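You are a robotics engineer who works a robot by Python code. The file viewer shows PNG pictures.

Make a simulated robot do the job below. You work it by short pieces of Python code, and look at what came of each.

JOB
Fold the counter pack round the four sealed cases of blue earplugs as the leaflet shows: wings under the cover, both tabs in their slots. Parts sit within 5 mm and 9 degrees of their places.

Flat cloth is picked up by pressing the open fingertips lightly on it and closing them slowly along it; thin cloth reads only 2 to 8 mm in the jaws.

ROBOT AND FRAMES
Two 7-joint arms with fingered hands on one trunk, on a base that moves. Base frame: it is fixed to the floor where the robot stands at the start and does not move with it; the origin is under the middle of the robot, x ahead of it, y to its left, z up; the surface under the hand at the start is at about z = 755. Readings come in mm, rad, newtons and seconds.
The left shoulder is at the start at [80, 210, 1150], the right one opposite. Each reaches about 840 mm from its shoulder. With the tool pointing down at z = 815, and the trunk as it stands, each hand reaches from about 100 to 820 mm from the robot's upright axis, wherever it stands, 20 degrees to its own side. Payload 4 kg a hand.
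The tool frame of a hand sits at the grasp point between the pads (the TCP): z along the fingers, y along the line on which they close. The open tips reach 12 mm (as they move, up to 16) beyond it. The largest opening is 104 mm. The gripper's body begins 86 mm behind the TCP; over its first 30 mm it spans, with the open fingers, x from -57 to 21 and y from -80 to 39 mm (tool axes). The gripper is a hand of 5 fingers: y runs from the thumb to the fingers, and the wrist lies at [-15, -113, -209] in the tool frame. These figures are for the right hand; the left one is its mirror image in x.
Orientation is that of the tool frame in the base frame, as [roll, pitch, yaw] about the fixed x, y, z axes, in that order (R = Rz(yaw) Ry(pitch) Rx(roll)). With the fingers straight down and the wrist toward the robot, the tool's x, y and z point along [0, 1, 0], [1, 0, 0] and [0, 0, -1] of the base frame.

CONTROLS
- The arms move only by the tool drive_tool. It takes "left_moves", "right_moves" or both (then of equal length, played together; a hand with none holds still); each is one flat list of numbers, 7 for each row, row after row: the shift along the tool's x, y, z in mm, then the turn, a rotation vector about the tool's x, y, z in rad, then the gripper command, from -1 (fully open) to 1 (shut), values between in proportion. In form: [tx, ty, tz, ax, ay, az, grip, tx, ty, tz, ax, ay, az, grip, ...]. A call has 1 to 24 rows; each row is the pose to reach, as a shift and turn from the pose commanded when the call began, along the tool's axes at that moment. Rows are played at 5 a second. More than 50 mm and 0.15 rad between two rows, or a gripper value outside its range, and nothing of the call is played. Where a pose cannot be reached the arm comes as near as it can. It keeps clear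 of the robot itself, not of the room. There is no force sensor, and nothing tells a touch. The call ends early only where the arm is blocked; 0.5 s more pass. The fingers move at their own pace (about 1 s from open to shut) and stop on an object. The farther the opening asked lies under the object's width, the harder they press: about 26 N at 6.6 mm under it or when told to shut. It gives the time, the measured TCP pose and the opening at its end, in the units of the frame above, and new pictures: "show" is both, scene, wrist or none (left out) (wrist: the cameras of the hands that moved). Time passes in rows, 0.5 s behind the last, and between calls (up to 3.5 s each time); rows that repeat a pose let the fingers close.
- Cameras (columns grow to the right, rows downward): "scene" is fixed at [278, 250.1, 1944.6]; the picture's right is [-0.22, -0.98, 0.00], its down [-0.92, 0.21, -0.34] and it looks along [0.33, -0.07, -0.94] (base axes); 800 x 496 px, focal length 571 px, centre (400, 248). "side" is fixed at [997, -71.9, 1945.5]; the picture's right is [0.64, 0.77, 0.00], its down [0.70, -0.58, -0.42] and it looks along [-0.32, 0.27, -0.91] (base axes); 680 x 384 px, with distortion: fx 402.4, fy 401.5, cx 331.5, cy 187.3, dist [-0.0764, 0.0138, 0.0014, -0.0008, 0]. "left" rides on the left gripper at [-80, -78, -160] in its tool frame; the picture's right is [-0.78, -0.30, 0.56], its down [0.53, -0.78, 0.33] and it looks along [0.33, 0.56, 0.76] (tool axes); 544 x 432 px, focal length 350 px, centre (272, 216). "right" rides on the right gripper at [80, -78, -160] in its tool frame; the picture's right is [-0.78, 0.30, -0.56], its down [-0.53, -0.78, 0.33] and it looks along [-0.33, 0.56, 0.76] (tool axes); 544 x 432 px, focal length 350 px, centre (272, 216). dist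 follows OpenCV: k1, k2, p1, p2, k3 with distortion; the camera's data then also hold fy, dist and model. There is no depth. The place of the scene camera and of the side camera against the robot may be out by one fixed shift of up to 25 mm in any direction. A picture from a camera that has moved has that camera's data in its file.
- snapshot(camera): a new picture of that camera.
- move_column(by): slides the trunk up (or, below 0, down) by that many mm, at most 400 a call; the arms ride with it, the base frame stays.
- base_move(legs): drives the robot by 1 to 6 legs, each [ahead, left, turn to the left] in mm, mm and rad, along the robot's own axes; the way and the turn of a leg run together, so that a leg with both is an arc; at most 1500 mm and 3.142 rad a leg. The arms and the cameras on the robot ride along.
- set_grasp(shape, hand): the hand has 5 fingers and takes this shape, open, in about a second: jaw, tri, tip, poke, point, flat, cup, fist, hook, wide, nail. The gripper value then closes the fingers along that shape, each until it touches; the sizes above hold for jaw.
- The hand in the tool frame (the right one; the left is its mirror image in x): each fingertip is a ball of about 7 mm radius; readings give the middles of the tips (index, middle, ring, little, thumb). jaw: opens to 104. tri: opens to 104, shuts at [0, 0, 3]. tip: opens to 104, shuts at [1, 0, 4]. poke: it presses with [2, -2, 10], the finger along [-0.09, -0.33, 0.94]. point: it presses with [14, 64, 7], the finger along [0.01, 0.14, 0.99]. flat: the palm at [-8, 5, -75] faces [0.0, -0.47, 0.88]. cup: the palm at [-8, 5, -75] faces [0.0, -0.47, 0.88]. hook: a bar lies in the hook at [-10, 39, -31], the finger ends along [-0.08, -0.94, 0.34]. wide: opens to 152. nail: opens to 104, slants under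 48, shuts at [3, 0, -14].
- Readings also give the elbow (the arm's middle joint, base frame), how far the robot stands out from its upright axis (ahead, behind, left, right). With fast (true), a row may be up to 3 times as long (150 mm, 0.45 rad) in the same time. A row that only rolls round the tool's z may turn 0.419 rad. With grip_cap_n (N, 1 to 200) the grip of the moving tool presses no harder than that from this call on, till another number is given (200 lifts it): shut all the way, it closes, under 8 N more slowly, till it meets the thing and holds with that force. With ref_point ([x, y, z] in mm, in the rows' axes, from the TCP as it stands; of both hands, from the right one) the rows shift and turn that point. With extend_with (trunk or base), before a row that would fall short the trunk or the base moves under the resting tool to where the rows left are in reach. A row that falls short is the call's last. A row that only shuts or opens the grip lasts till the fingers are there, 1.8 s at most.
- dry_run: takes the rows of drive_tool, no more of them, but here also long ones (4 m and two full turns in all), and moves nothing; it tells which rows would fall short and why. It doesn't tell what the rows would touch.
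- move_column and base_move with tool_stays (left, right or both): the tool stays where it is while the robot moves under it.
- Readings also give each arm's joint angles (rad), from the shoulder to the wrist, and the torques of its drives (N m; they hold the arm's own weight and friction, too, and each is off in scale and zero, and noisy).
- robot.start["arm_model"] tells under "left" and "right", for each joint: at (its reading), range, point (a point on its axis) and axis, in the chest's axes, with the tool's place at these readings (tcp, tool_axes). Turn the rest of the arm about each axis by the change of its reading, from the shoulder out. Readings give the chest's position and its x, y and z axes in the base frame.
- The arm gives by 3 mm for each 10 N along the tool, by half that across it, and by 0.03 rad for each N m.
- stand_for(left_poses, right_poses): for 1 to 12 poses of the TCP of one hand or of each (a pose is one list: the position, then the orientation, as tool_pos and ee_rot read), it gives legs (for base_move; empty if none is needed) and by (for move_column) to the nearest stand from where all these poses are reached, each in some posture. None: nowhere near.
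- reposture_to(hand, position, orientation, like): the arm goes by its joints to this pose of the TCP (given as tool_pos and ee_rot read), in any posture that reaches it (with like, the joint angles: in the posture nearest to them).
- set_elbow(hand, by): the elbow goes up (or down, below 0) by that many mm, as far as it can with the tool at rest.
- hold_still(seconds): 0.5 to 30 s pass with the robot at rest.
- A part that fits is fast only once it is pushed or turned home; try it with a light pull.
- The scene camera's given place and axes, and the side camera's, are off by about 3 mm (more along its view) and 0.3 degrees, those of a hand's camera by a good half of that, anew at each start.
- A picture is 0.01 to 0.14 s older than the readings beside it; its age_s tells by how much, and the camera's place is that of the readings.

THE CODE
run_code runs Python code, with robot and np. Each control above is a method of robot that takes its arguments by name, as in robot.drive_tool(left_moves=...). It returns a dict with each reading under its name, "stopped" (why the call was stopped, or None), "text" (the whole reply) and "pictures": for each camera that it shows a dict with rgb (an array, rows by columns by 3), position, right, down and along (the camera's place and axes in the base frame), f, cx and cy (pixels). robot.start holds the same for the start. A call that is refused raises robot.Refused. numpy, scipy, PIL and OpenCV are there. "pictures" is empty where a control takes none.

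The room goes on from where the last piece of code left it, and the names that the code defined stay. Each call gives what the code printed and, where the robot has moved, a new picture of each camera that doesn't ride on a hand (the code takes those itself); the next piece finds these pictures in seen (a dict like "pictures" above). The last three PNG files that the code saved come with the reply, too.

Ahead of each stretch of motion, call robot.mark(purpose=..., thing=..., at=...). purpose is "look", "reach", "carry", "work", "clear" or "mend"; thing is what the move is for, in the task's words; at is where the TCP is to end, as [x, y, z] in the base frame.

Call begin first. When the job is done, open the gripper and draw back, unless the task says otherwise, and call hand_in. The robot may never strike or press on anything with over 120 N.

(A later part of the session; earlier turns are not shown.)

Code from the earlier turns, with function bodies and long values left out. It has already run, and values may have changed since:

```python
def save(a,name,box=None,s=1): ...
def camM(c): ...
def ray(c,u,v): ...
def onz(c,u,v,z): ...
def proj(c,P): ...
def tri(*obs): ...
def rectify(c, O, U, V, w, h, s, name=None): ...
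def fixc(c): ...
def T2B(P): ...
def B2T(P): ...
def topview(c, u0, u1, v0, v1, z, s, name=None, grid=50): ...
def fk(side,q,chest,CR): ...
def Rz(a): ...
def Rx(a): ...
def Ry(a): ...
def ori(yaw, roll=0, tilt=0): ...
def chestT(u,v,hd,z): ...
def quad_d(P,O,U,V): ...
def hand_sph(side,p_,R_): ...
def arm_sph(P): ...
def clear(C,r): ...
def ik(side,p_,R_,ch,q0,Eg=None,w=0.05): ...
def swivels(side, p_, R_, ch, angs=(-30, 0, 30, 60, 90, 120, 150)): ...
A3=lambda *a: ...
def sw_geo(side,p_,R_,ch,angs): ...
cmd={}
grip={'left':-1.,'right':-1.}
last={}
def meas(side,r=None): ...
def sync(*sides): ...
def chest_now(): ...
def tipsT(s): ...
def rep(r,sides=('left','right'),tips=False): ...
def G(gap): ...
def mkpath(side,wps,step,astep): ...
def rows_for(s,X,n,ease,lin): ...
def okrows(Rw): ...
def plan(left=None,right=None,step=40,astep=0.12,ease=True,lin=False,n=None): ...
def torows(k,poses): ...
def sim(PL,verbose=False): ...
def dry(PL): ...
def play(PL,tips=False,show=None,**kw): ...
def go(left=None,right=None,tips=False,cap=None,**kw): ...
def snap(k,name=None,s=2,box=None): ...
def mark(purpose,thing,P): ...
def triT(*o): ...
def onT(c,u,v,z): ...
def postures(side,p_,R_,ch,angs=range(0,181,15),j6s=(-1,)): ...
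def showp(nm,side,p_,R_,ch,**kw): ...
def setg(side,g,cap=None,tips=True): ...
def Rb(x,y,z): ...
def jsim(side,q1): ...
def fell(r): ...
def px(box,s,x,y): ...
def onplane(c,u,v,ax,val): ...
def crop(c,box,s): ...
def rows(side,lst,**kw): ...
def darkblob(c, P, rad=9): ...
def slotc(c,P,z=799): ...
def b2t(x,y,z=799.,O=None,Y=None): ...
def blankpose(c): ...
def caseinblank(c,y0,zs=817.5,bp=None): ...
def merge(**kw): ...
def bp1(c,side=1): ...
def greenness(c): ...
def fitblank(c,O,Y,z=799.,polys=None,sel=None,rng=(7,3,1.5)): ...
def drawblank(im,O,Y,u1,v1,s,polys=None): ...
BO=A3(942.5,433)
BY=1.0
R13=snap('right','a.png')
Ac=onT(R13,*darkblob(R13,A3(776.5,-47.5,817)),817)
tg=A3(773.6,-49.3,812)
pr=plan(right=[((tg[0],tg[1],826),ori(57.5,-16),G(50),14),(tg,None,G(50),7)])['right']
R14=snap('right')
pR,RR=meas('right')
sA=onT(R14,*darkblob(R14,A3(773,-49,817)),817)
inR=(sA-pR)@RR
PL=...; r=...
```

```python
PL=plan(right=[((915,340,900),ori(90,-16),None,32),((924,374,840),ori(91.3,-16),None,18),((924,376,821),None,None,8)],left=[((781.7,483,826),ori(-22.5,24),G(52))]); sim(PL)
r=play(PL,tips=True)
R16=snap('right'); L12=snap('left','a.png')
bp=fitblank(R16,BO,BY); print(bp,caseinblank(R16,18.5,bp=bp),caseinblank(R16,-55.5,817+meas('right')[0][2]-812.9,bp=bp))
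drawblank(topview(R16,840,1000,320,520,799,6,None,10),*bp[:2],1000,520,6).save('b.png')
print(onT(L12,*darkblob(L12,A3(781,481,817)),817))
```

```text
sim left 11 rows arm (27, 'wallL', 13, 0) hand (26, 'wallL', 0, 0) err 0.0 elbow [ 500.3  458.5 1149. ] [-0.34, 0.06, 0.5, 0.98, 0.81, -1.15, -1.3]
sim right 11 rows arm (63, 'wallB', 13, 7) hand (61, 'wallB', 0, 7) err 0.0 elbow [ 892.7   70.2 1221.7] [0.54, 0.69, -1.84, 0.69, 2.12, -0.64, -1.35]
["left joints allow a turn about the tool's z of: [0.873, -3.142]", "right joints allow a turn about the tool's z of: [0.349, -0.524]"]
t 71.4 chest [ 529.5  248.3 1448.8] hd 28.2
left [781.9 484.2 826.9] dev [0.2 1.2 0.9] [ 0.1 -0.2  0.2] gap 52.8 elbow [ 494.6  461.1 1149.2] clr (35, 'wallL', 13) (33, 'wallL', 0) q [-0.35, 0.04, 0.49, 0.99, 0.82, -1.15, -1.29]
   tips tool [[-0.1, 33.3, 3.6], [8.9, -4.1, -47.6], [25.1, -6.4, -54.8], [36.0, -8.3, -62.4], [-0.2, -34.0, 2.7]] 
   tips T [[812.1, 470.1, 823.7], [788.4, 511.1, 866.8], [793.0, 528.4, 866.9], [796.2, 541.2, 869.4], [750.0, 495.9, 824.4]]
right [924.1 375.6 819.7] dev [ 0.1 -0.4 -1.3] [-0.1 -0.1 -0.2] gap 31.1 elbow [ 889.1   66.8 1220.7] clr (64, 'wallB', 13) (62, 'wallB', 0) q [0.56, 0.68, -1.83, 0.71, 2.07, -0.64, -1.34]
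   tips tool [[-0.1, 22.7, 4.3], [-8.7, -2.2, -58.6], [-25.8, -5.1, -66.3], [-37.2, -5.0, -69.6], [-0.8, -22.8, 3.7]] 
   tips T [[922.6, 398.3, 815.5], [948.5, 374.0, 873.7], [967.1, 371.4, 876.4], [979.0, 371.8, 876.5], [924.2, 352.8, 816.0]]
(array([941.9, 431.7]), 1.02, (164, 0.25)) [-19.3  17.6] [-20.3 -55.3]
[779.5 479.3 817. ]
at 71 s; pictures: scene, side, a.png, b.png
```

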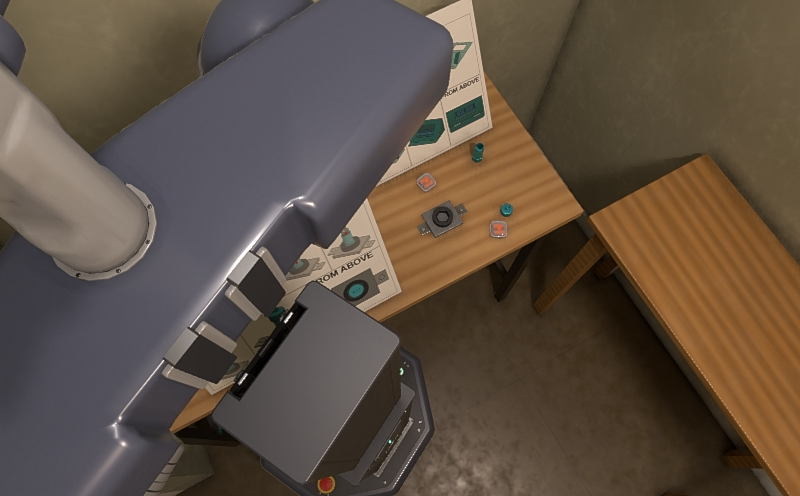

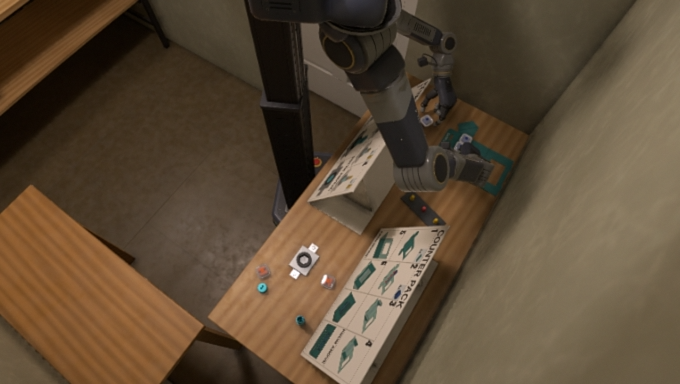

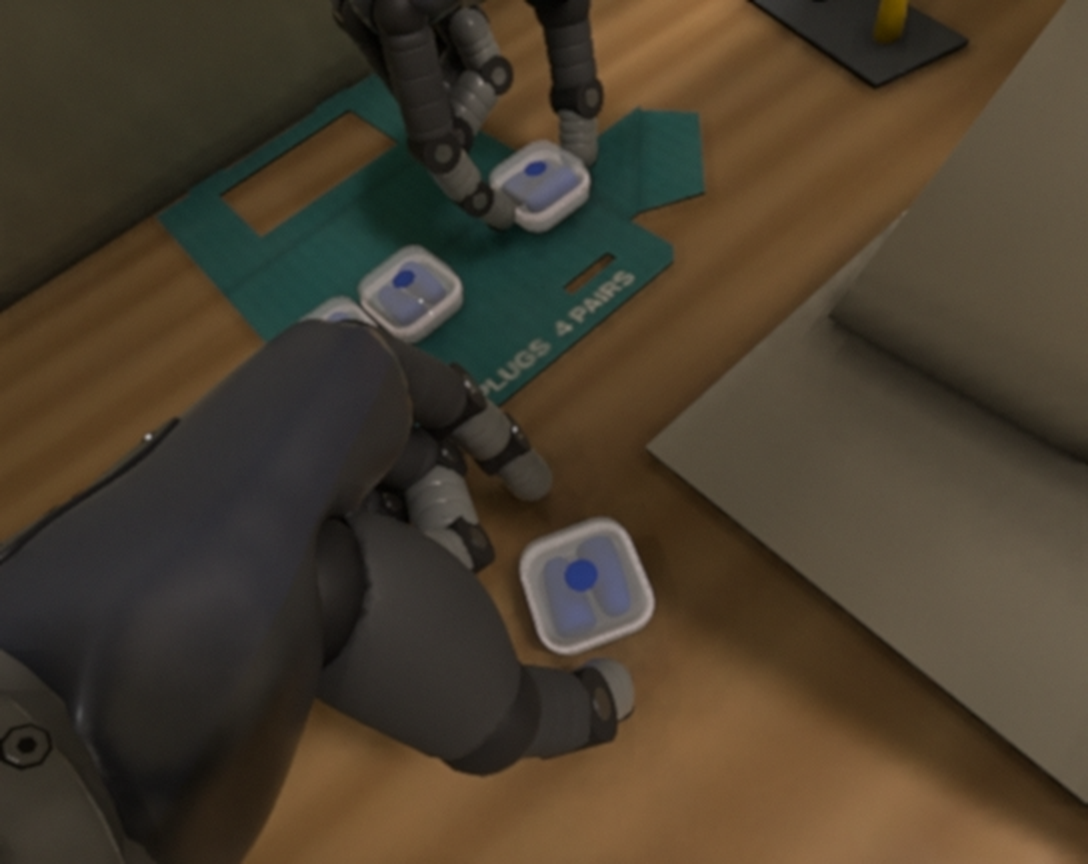

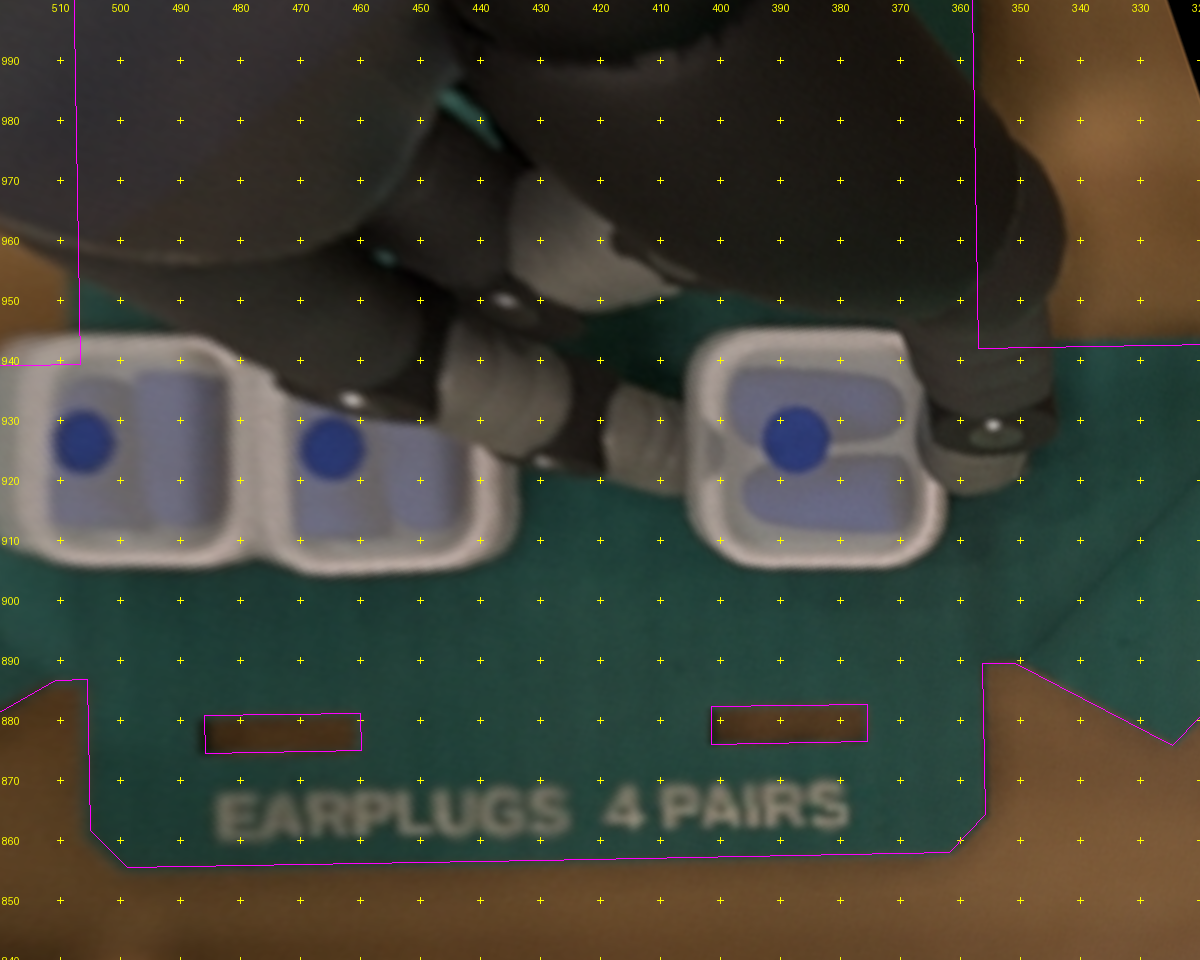

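```python
c0=cmd['right'][0]+A3(0.7,-0.3,-5.0); l0=cmd['left'][0]; lt=A3(780.9,481,812)
pr=rows('right',[(c0+A3(0,0,2),),(c0,),(None,),(None,None,G(45)),(None,),(None,),(c0+A3(2,-1,12),),(c0+A3(3,-8,30),),(c0+A3(2,-35,48),),(c0+A3(-3,-70,55),),(c0+A3(-8,-90,56),)])
pl=rows('left',[(l0*0.6+lt*0.4,None,G(49)),(l0*0.25+lt*0.75,),(lt,),(None,),(None,),(None,None,1.0),(None,),(None,),(None,),(None,),(None,)])
r=play({'right':pr,'left':pl},tips=True,grip_cap_n=9)
L13=snap('left','a.png'); R17=snap('right')
bp=fitblank(R17,BO,BY); print(bp,[caseinblank(R17,y,bp=bp) for y in (55.5,18.5,-55.5)])
drawblank(topview(R17,840,1000,280,520,799,5,None,10),*bp[:2],1000,520,5).save('b.png')
topview(L13,750,810,450,510,810,10,'c.png',10)
```

```text
["left joints allow a turn about the tool's z of: [0.873, -2.967]", "right joints allow a turn about the tool's z of: [0.349, -1.745]"]
t 75.5 chest [ 529.   246.9 1450.9] hd 28.2
right [915.8 284.5 871.9] dev [-0.9 -1.2 -0.1] [ 0.  -0.2 -0.2] gap 45.2 elbow [ 882.4  -37.2 1261.1] clr (38, 'C', 12) (52, 'C', 0) q [1.05, 0.84, -2.16, 1.13, 1.97, -0.64, -1.23]
   tips tool [[0.0, 30.3, 3.8], [-8.8, -4.5, -47.6], [-24.7, -6.6, -56.1], [-36.9, -8.2, -62.3], [-0.1, -30.7, 2.5]] 
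   tips T [[914.2, 314.8, 868.3], [937.3, 280.4, 915.3], [955.0, 278.6, 919.2], [968.4, 277.3, 921.8], [915.8, 253.8, 869.4]]
left [779.1 481.3 812.8] dev [-1.8  0.3  0.8] [ 0.1 -0.1  0.2] gap 30.8 elbow [ 505.1  459.6 1151.1] clr (37, 'wallL', 13) (36, 'wallL', 0) q [-0.33, 0.07, 0.5, 0.91, 0.82, -1.12, -1.34]
   tips tool [[-0.6, 21.2, 4.1], [7.6, -4.4, -55.0], [25.7, -6.4, -62.0], [35.6, -7.5, -68.4], [-0.4, -25.0, 2.5]] 
   tips T [[797.9, 471.2, 809.3], [786.1, 510.0, 860.0], [791.6, 528.7, 859.1], [795.0, 539.9, 861.0], [755.5, 489.5, 810.7]]
(array([942.4, 432.2]), 1.16, (186, 0.14)) [array([-17.8,  54.1]), array([-19.4,  16.9]), array([-33.3, -60.6])]
at 75 s; pictures: scene, side, a.png, b.png, c.png
```

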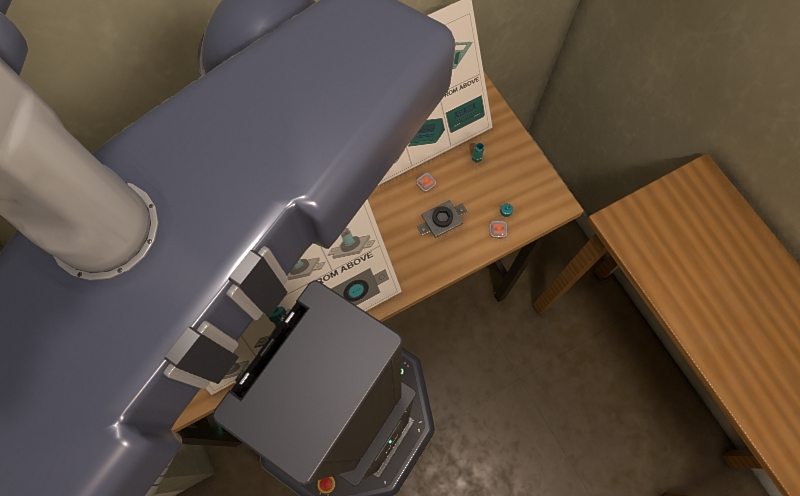

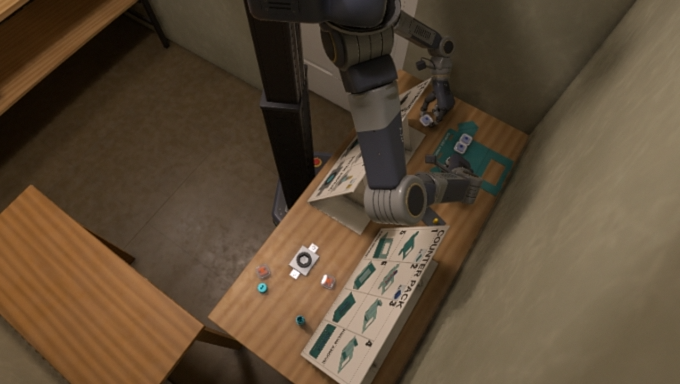

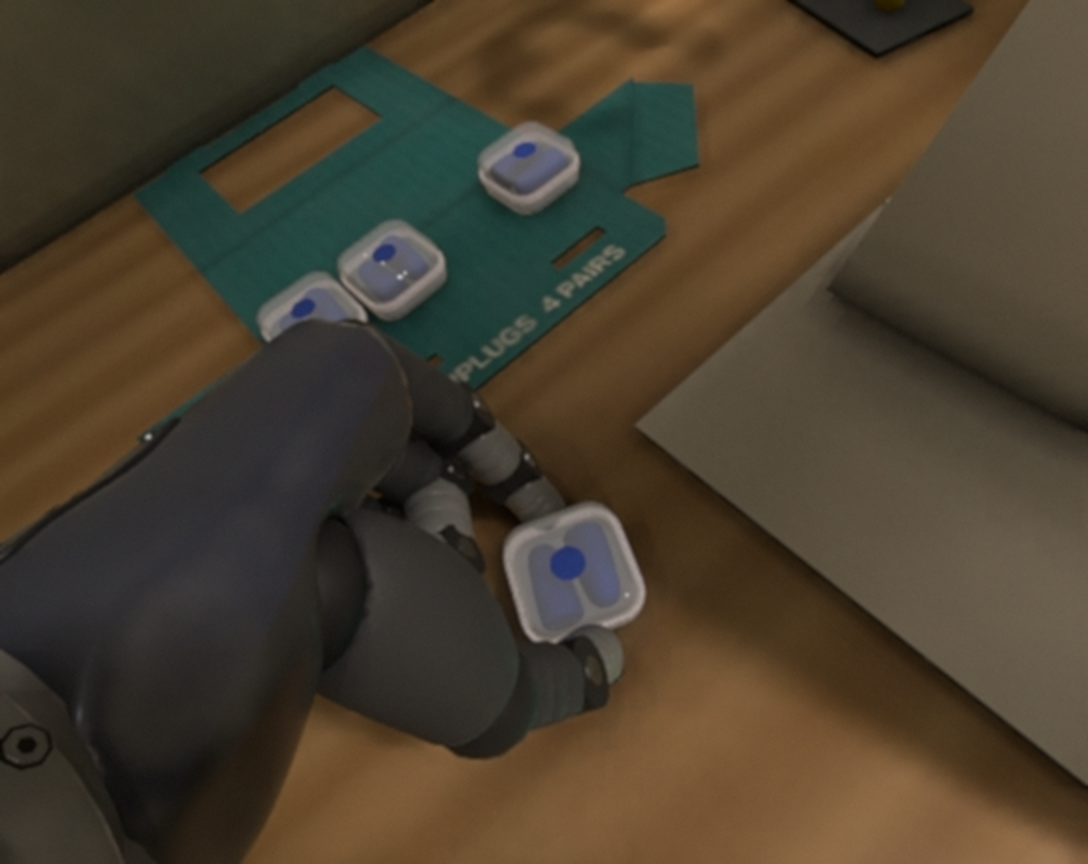

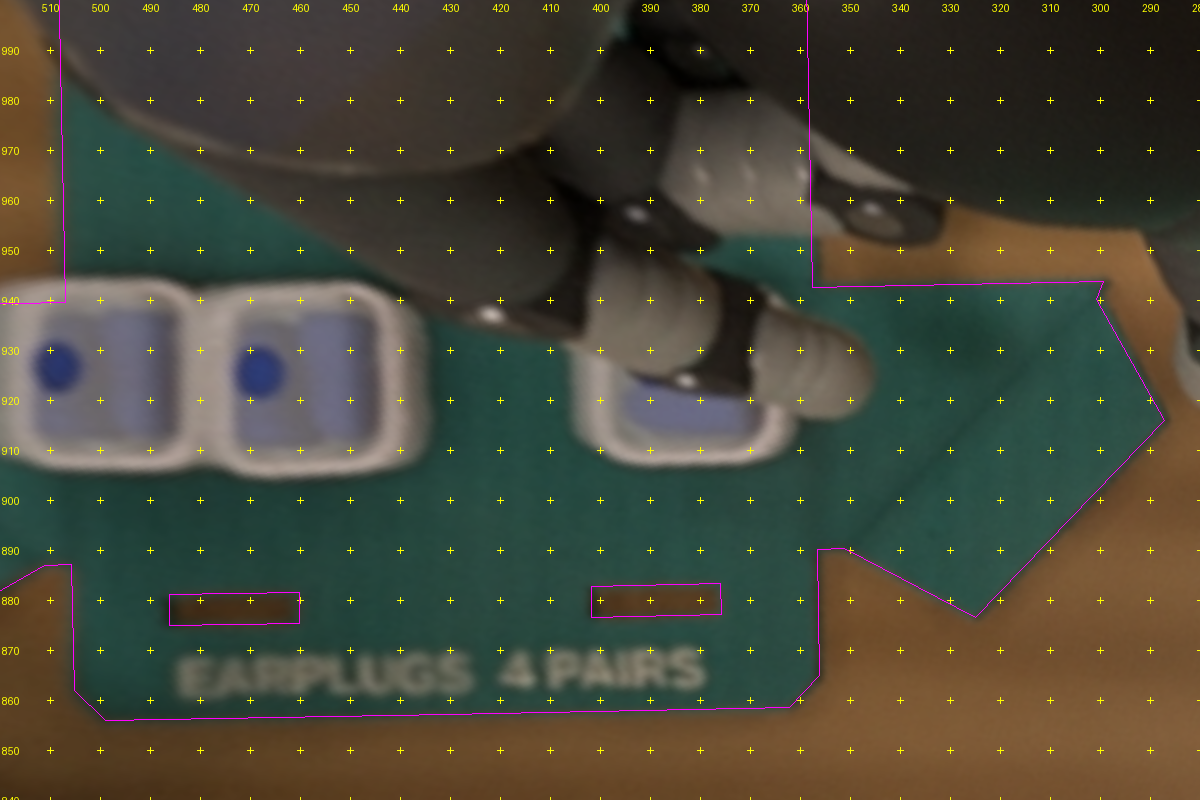

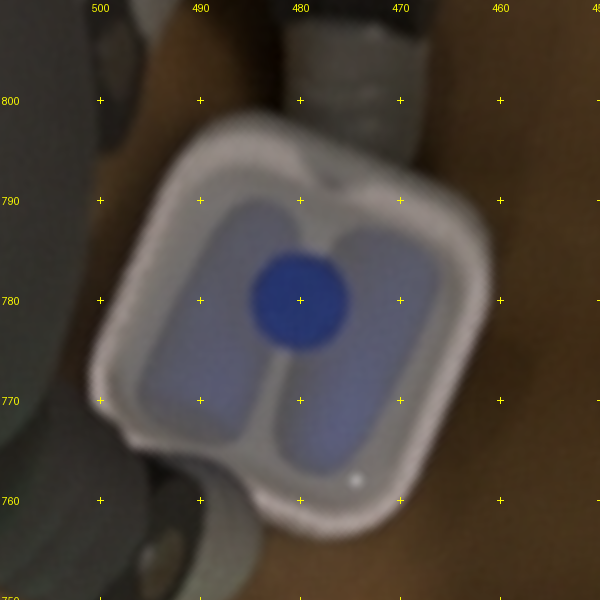

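```python
sD=onT(L13,*darkblob(L13,A3(779,480,817)),817); pL,RL=meas('left'); inL=(sD-pL)@RL; print(sD,inL)
bp=fitblank(L13,BO,BY); print(bp,[caseinblank(L13,y,bp=bp) for y in (55.5,18.5,-55.5)])
O3=ori(0.8,24); t3=b2t(-19.5,-19,817+1.5,bp[0],bp[1])-O3@inL; print(t3)
PL=plan(left=[((783,482,835),None,None,14),((860,480,856),ori(-8,24),None,30),((t3[0],t3[1],838),O3,None,20)]); sim(PL,True); dry(PL)
showp('L3','left',t3,O3,chest_now(),angs=(-15,0,15,30,45))
```

```text
[776.9 481.  817. ] [-2.7 -1.9 -3.4]
(array([942.2, 434.7]), 0.84, (225, 0.44)) [array([-20.3,  53.1]), array([-21.7,  16.1]), array([-21. , -55.2])]
[924.9 416.5 814.3]
0 [780.9 480.2 823. ] [ 499.5  459.7 1150.6] (38, 'wallL', 13) (36, 'wallL', 0) 0.0 [-0.34, 0.06, 0.49, 0.96, 0.82, -1.14, -1.3]
1 [783.  482.  834.9] [ 495.7  459.3 1150.6] (36, 'wallL', 13) (35, 'wallL', 0) 0.0 [-0.35, 0.05, 0.49, 1.01, 0.82, -1.16, -1.26]
2 [806.2 485.  846.7] [ 500.1  460.1 1150.6] (39, 'wallL', 13) (37, 'wallL', 0) 0.0 [-0.36, 0.06, 0.48, 1.04, 0.82, -1.12, -1.16]
3 [848.4 483.  855.2] [ 511.   461.3 1150.8] (53, 'wallL', 13) (28, 'K', 8) 0.0 [-0.41, 0.1, 0.46, 1.04, 0.81, -0.99, -0.99]
4 [874.9 473.3 855.9] [ 520.3  461.5 1151.3] (70, 'wallL', 13) (23, 'K', 8) 0.0 [-0.46, 0.13, 0.44, 1.01, 0.8, -0.9, -0.88]
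5 [895.4 461.  854.6] [ 528.4  460.8 1152. ] (66, 'K', 12) (28, 'K', 8) 0.0 [-0.5, 0.16, 0.42, 0.97, 0.78, -0.81, -0.8]
6 [910.7 446.7 851. ] [ 535.5  459.5 1152.9] (50, 'K', 12) (40, 'K', 8) 0.0 [-0.54, 0.19, 0.41, 0.93, 0.77, -0.73, -0.73]
7 [920.3 431.1 845. ] [ 541.3  457.8 1153.7] (34, 'K', 12) (51, 'K', 8) 0.0 [-0.58, 0.21, 0.39, 0.89, 0.76, -0.66, -0.68]
8 [924.9 416.5 838. ] [ 545.9  456.1 1154.5] (22, 'K', 12) (44, 'K', 0) 0.0 [-0.61, 0.22, 0.38, 0.84, 0.77, -0.61, -0.67]
sim left 9 rows arm (22, 'K', 12, 8) hand (23, 'K', 8, 4) err 0.0 elbow [ 545.9  456.1 1154.5] [-0.61, 0.22, 0.38, 0.84, 0.77, -0.61, -0.67]
every row is in reach
left fingertips at the last pose, as now bent (base frame): [[799.0, 654.0, 835.0], [766.0, 677.0, 886.0], [759.0, 695.0, 886.0], [755.0, 706.0, 886.0], [755.0, 641.0, 836.0]]
L3 hand (52, 'K', 0)
   sw -15 [-0.67, 0.29, 0.56, 0.69, 0.81, -0.58, -0.86] E [ 564.   446.7 1158.5] (17, 'K')
   sw 0 [-0.35, 0.26, 0.0, 0.69, 0.97, -0.51, -0.75] E [ 556.2  477.1 1156.1] (27, 'K')
   sw 15 [-0.04, 0.29, -0.55, 0.69, 1.13, -0.43, -0.65] E [ 555.   508.6 1158.5] (33, 'K')
   sw 30 [0.17, 0.35, -0.99, 0.69, 1.29, -0.35, -0.57] E [ 560.6  538.9 1165.3] (38, 'K')
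   sw 45 [0.26, 0.43, -1.32, 0.69, 1.49, -0.26, -0.52] E [ 572.7  565.9 1176.3] (42, 'K')
at 75 s; pictures: scene, side
```

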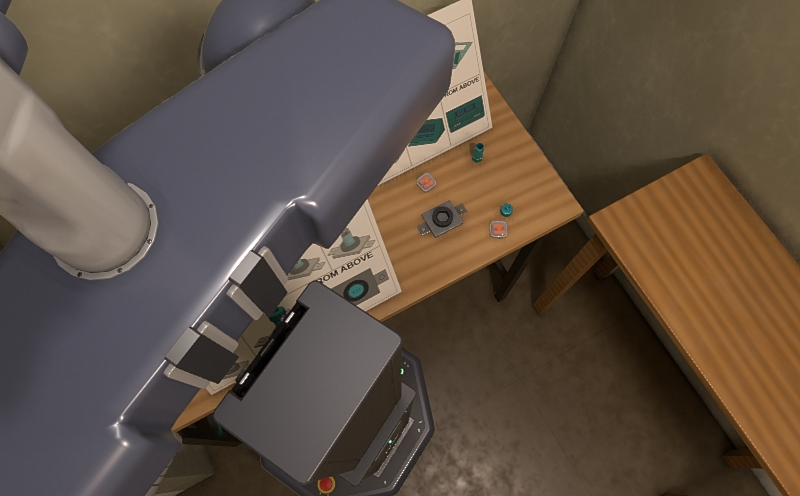

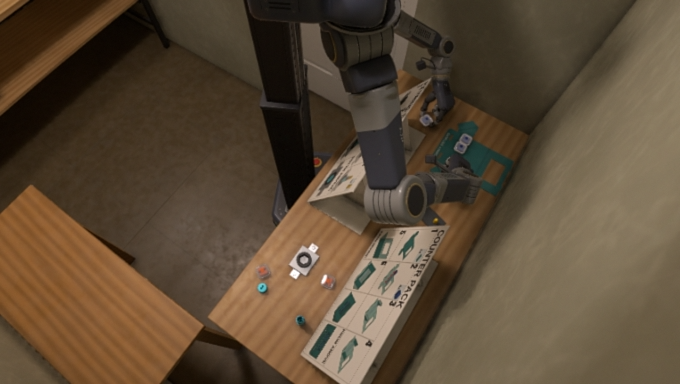

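```python
mark('carry','blue earplug case',t3)
r=play(PL,tips=True)
L14=snap('left','a.png'); R18=snap('right','c.png')
bp=fitblank(L14,BO,BY); dz=meas('left')[0][2]-812.8
print(bp,[caseinblank(L14,y,816.5,bp=bp) for y in (18.5,-55.5)],caseinblank(L14,-18.5,815.5+dz,bp=bp))
drawblank(topview(L14,840,1000,320,520,799,6,None,10),*bp[:2],1000,520,6).save('b.png')
```

```text
["left joints allow a turn about the tool's z of: [0.873, -0.175]"]
t 77.8 chest [ 529.5  246.  1450.1] hd 28.2
left [924.2 417.7 838.7] dev [-0.7  1.1  0.7] [ 0.1 -0.2 -0.2] gap 30.7 elbow [ 541.7  460.8 1153.5] clr (21, 'K', 12) (45, 'K', 0) q [-0.58, 0.21, 0.34, 0.86, 0.78, -0.61, -0.66]
   tips tool [[-0.6, 21.2, 4.1], [8.6, -2.7, -55.4], [25.7, -6.4, -62.0], [36.9, -5.5, -67.8], [-0.4, -25.0, 2.5]] 
   tips T [[945.4, 415.7, 835.3], [921.0, 448.0, 885.8], [917.1, 466.2, 884.9], [917.9, 478.8, 885.7], [899.2, 416.0, 836.5]]
(array([942.2, 432.6]), 1.01, (188, 0.26)) [array([-18.8,  25.3]), array([-19.2, -56.2])] [-21.7 -18.3]
at 78 s; pictures: scene, side, a.png, c.png, b.png
```

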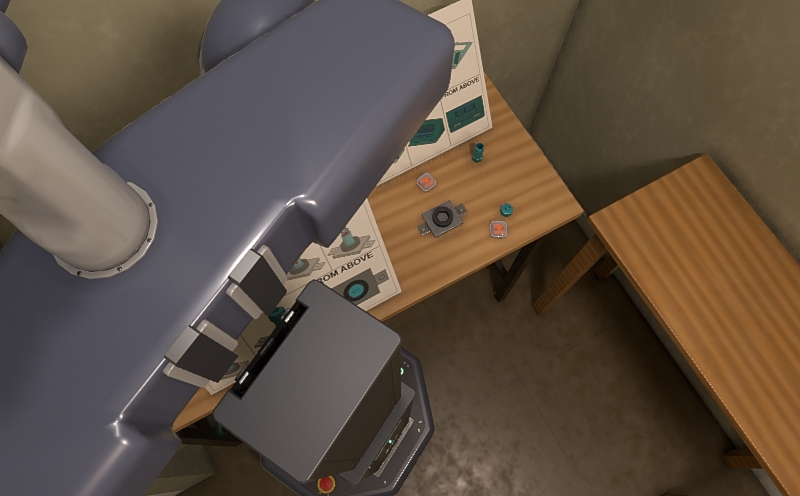

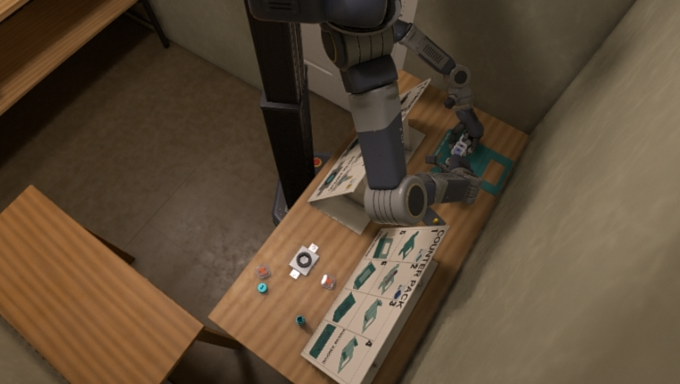

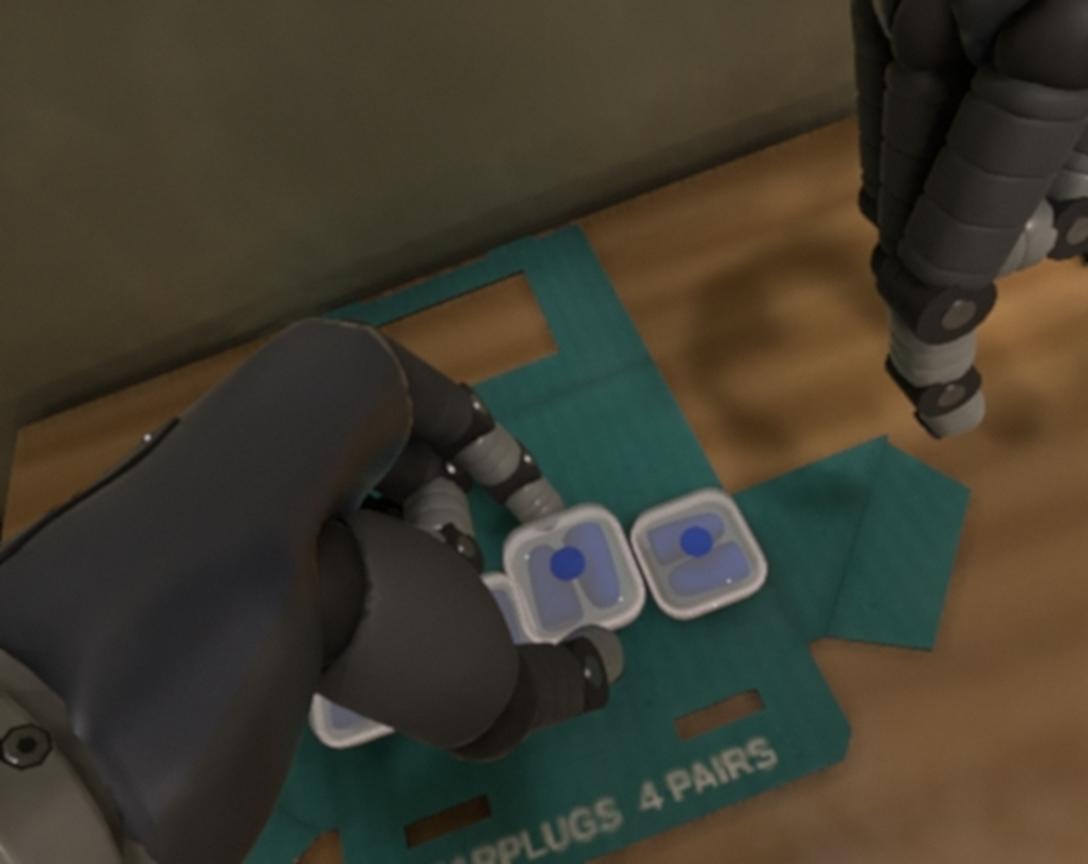

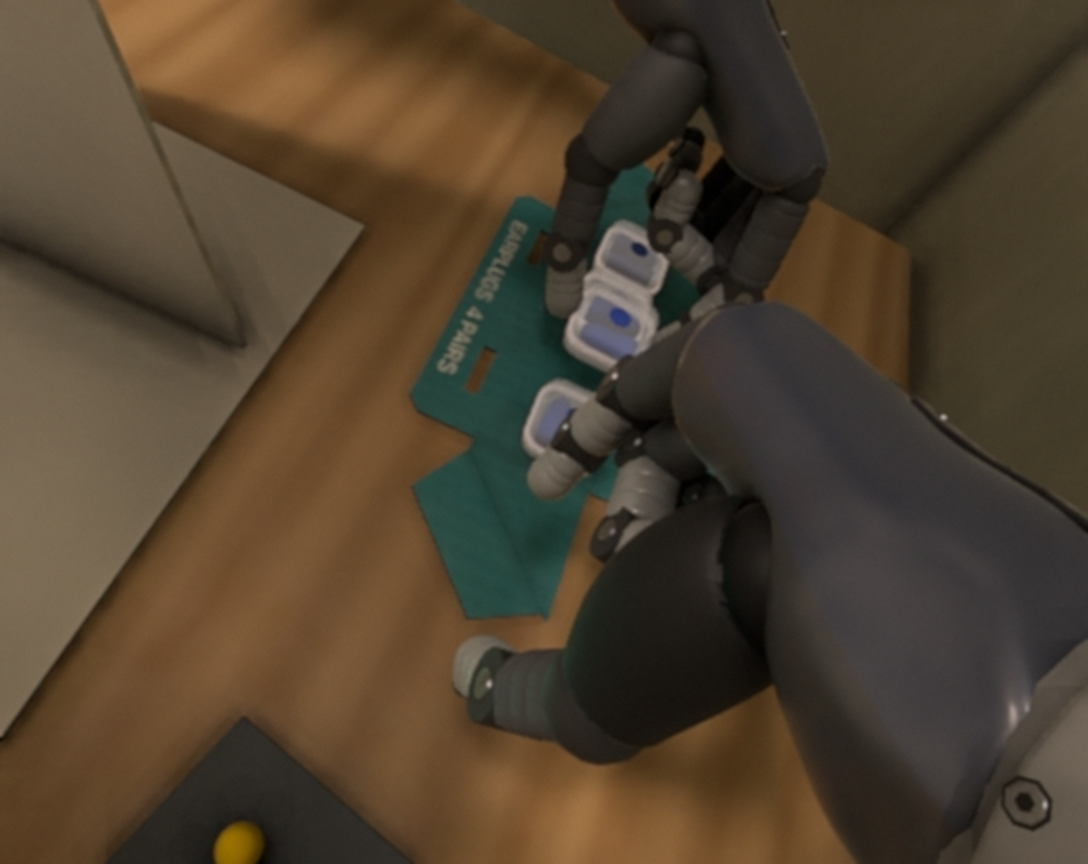

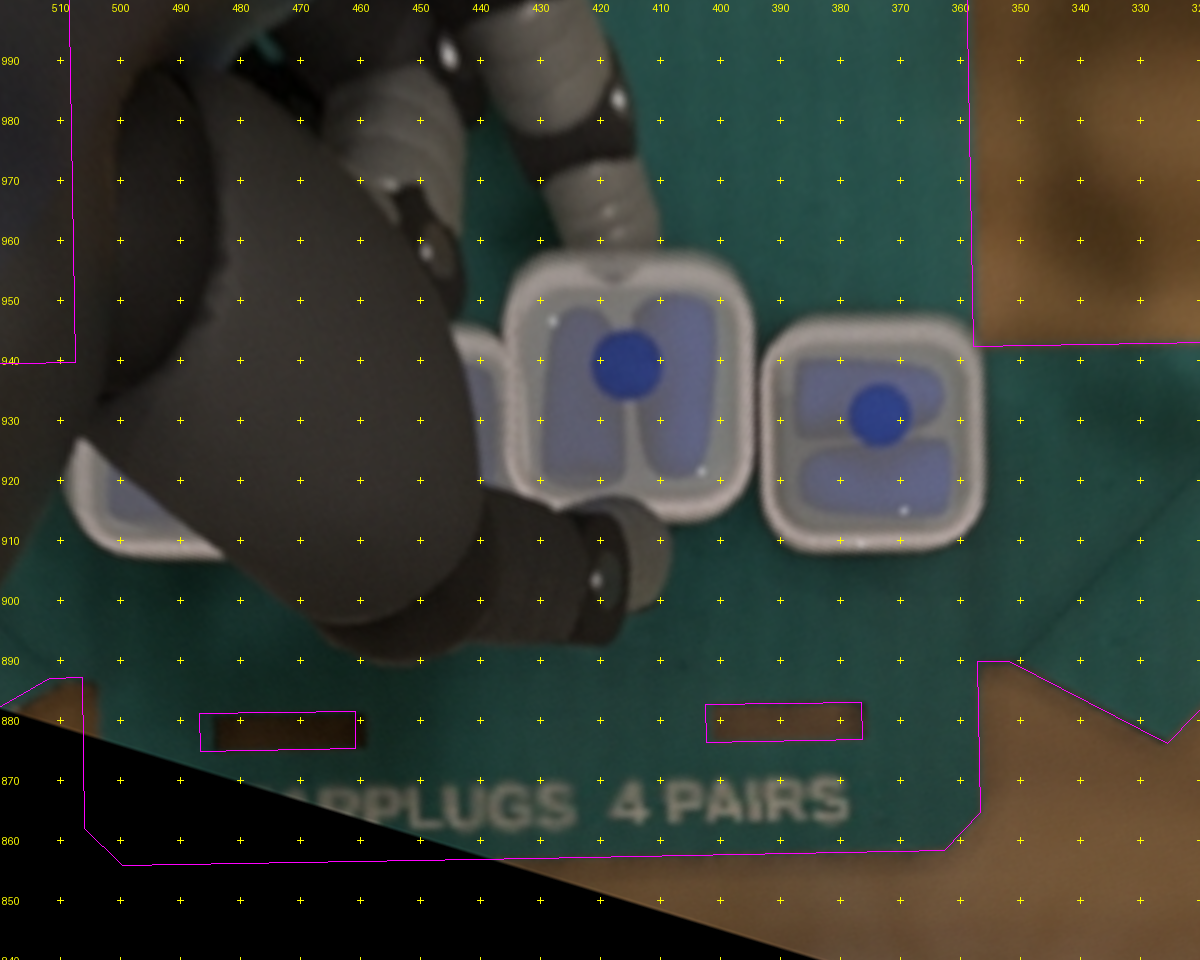

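```python
c0=cmd['left'][0]+A3(2,-1.7,0)
r=play({'left':rows('left',[(c0+A3(0,0,-2),),(c0+A3(0,0,-6),),(c0+A3(0,0,-11),),(c0+A3(0,0,-16),),(c0+A3(0,0,-20),),(c0+A3(0,0,-23.2),)])},tips=True)
L15=snap('left'); R19=snap('right')
bp=fitblank(L15,BO,BY,z=796); dz=meas('left')[0][2]-812.8
print(bp,[caseinblank(L15,y,813.5,bp=bp) for y in (-55.5,)],caseinblank(L15,-18.5,812+dz,bp=bp))
drawblank(topview(L15,840,1000,320,520,796,6,None,10),*bp[:2],1000,520,6).save('b.png')
save(R19,'a.png',(190,70,420,300),5)
```

```text
["left joints allow a turn about the tool's z of: [0.698, 0.0]"]
t 79.2 chest [ 529.4  246.1 1450.1] hd 28.2
left [925.9 415.1 815.5] dev [-1.   0.3  0.7] [ 0.1 -0.2 -0.2] gap 30.7 elbow [ 556.9  460.3 1159.7] clr (20, 'K', 11) (51, 'K', 0) q [-0.56, 0.26, 0.34, 0.71, 0.87, -0.55, -0.8]
   tips tool [[-0.6, 21.2, 4.1], [8.6, -2.7, -55.4], [25.7, -6.4, -62.0], [36.9, -5.5, -67.8], [-0.4, -25.0, 2.5]] 
   tips T [[947.2, 413.1, 812.1], [922.8, 445.4, 862.6], [918.9, 463.7, 861.7], [919.6, 476.3, 862.5], [901.0, 413.4, 813.3]]
(array([942.4, 432.4]), 1.19, (230, 0.17)) [array([-18.9, -55.7])] [-17.8 -18.8]
at 79 s; pictures: scene, side, b.png, a.png
```

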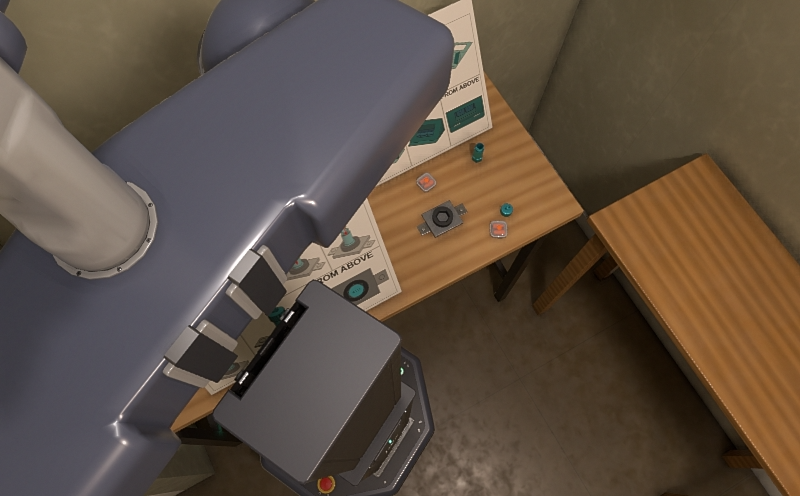

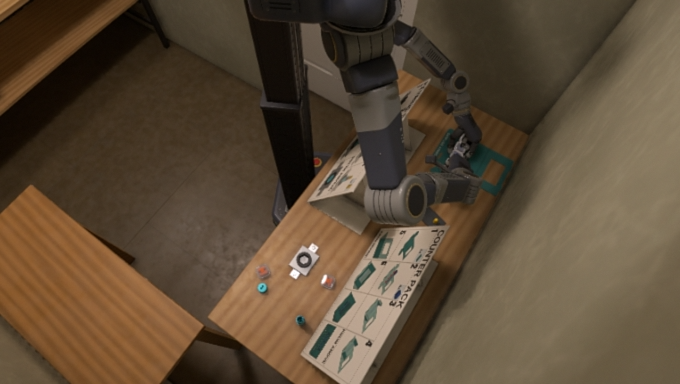

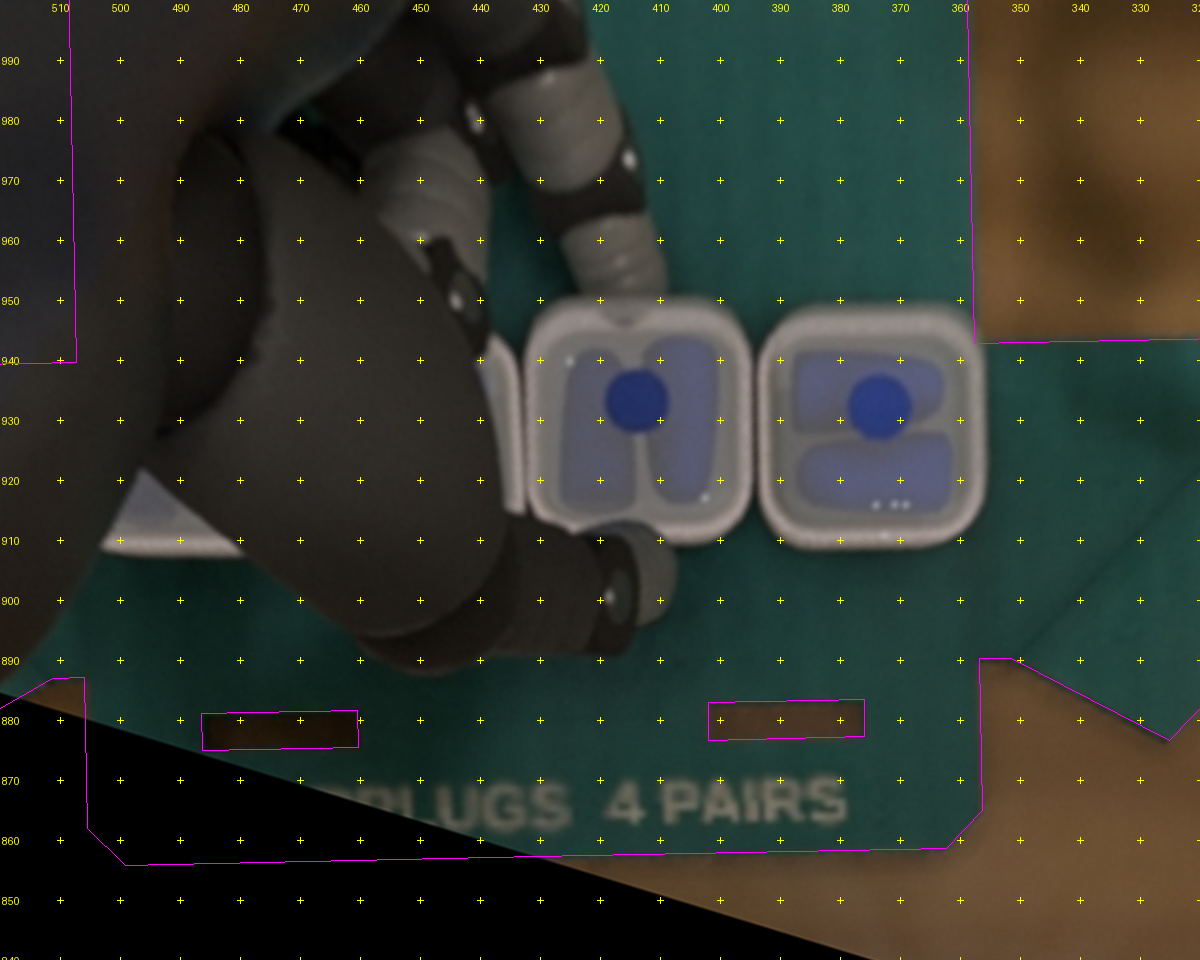

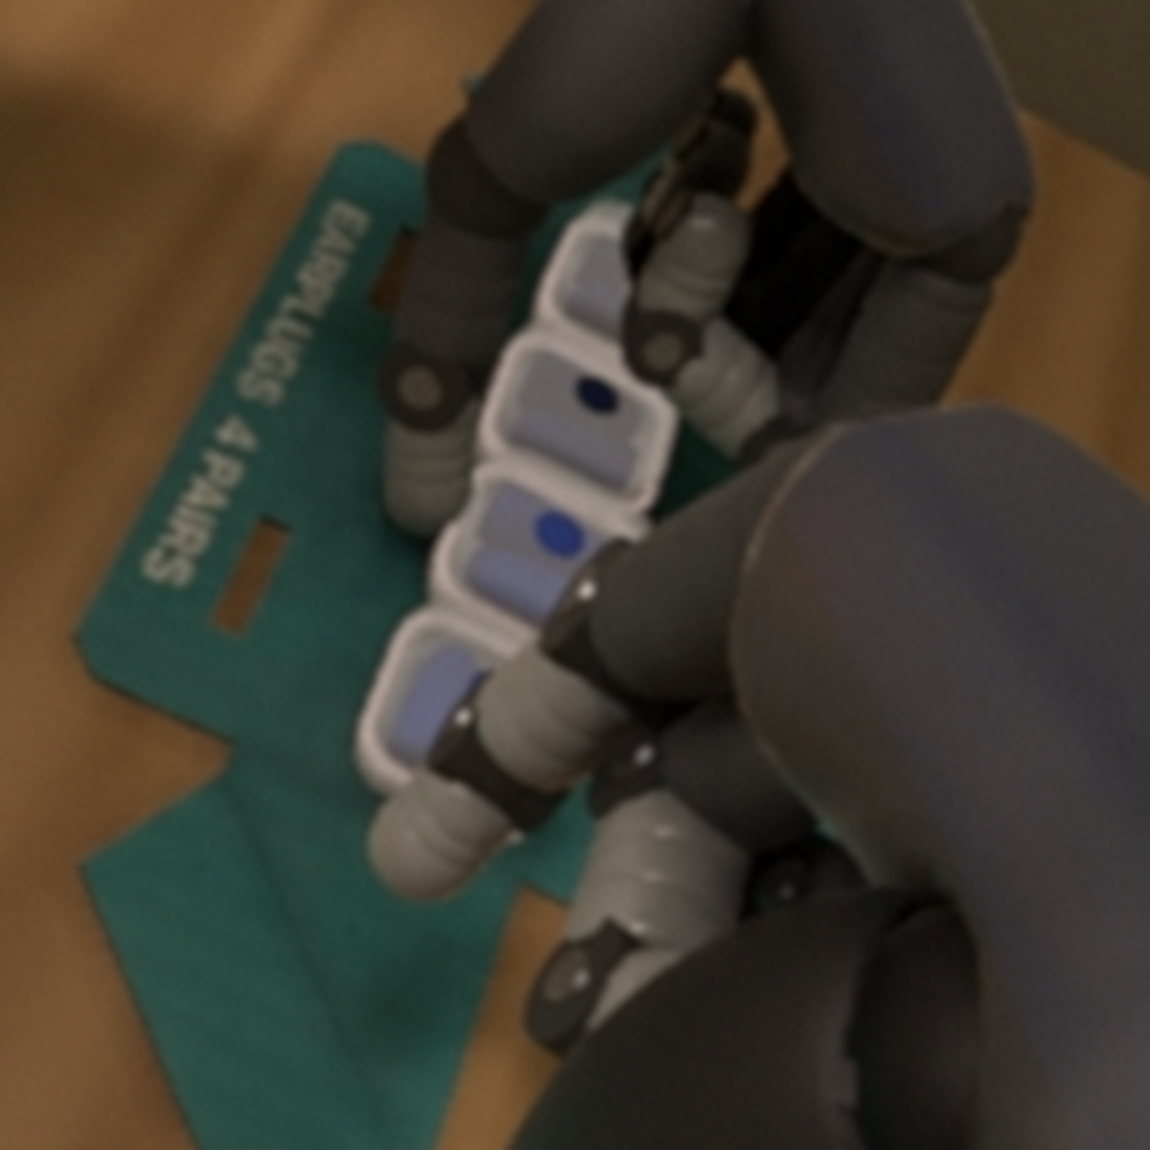

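```python
c0=cmd['left'][0]+A3(-1.2,0,-0.3)
mark('clear','blue earplug case',c0)
r=play({'left':rows('left',[(c0,),(None,None,G(46)),(None,),(None,),(None,)])})
mark('reach','counter pack right side wall',(915,300,815))
r=robot.set_grasp(shape='nail',hand='right'); grip['right']=-1.; last['r']=r
print(r['right_fingertips'])
PL=plan(right=[((912,298,840),ori(82,0,-18),G(42))],step=12,astep=0.09); n=len(PL['right'])
PL['left']=rows('left',[(c0+A3(0,0,-3*(i+1)/n),) for i in range(n)]); sim(PL)
r=play(PL,tips=True)
L16=snap('left','a.png'); R20=snap('right','c.png')
```

```text
["left joints allow a turn about the tool's z of: [0.698, 0.0]"]
t 81.2 chest [ 529.5  246.1 1450.1] hd 28.2
left [925.5 414.6 815.2] dev [-0.2 -0.2  0.7] [ 0.1 -0.2 -0.2] gap 45.8 elbow [ 556.   457.3 1155.1] clr (20, 'K', 11) (51, 'K', 0) q [-0.56, 0.26, 0.34, 0.72, 0.87, -0.55, -0.81]
[[-0.3, 57.8, 1.6], [-8.8, -4.5, -47.6], [-24.7, -6.6, -56.1], [-36.9, -8.2, -62.3], [0.3, -58.6, 2.1]]
sim right 6 rows arm (12, 'K', 10, 5) hand (30, 'C', 0, 4) err 0.0 elbow [ 737.4  -45.1 1188.6] [1.69, 0.47, -2.24, 1.09, 2.05, -0.53, -1.98]
sim left 6 rows arm (19, 'K', 11, 2) hand (51, 'K', 0, 0) err 0.0 elbow [ 562.2  457.8 1156.5] [-0.55, 0.28, 0.34, 0.68, 0.88, -0.54, -0.83]
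["left joints allow a turn about the tool's z of: [0.524, 0.0]", "right joints allow a turn about the tool's z of: [0.349, -4.189]"]
t 84.3 chest [ 528.5  246.2 1450.8] hd 28.2
right [909.9 298.  840.3] dev [-2.1 -0.   0.3] [-0.1  0.1 -0.1] gap 50.7 elbow [ 733.   -46.9 1190.4] clr (11, 'K', 10) (32, 'C', 0) q [1.7, 0.48, -2.25, 1.1, 2.04, -0.53, -1.97]
   tips tool [[0.6, 30.6, -10.4], [-9.2, -3.4, -48.3], [-24.7, -6.6, -56.1], [-35.5, -8.3, -61.6], [1.3, -30.5, -12.9]] 
   tips T [[912.9, 323.8, 859.6], [916.5, 278.8, 885.2], [931.1, 271.3, 891.7], [941.3, 266.5, 896.4], [903.9, 265.5, 843.2]]
left [927.1 415.9 813.3] dev [1.4 1.1 1.8] [-0.2 -0.  -0.2] gap 46.3 elbow [ 561.   459.7 1156. ] clr (21, 'K', 11) (54, 'K', 0) q [-0.55, 0.27, 0.34, 0.7, 0.87, -0.55, -0.81]
   tips tool [[0.0, 28.7, 3.2], [8.7, -3.6, -46.6], [25.2, -6.8, -55.2], [36.0, -8.2, -61.9], [-0.7, -31.7, 2.5]] 
   tips T [[955.8, 414.9, 810.4], [923.2, 442.9, 852.2], [919.8, 461.4, 853.3], [918.3, 474.0, 855.0], [895.4, 413.9, 811.3]]
at 84 s; pictures: scene, side, a.png, c.png
```

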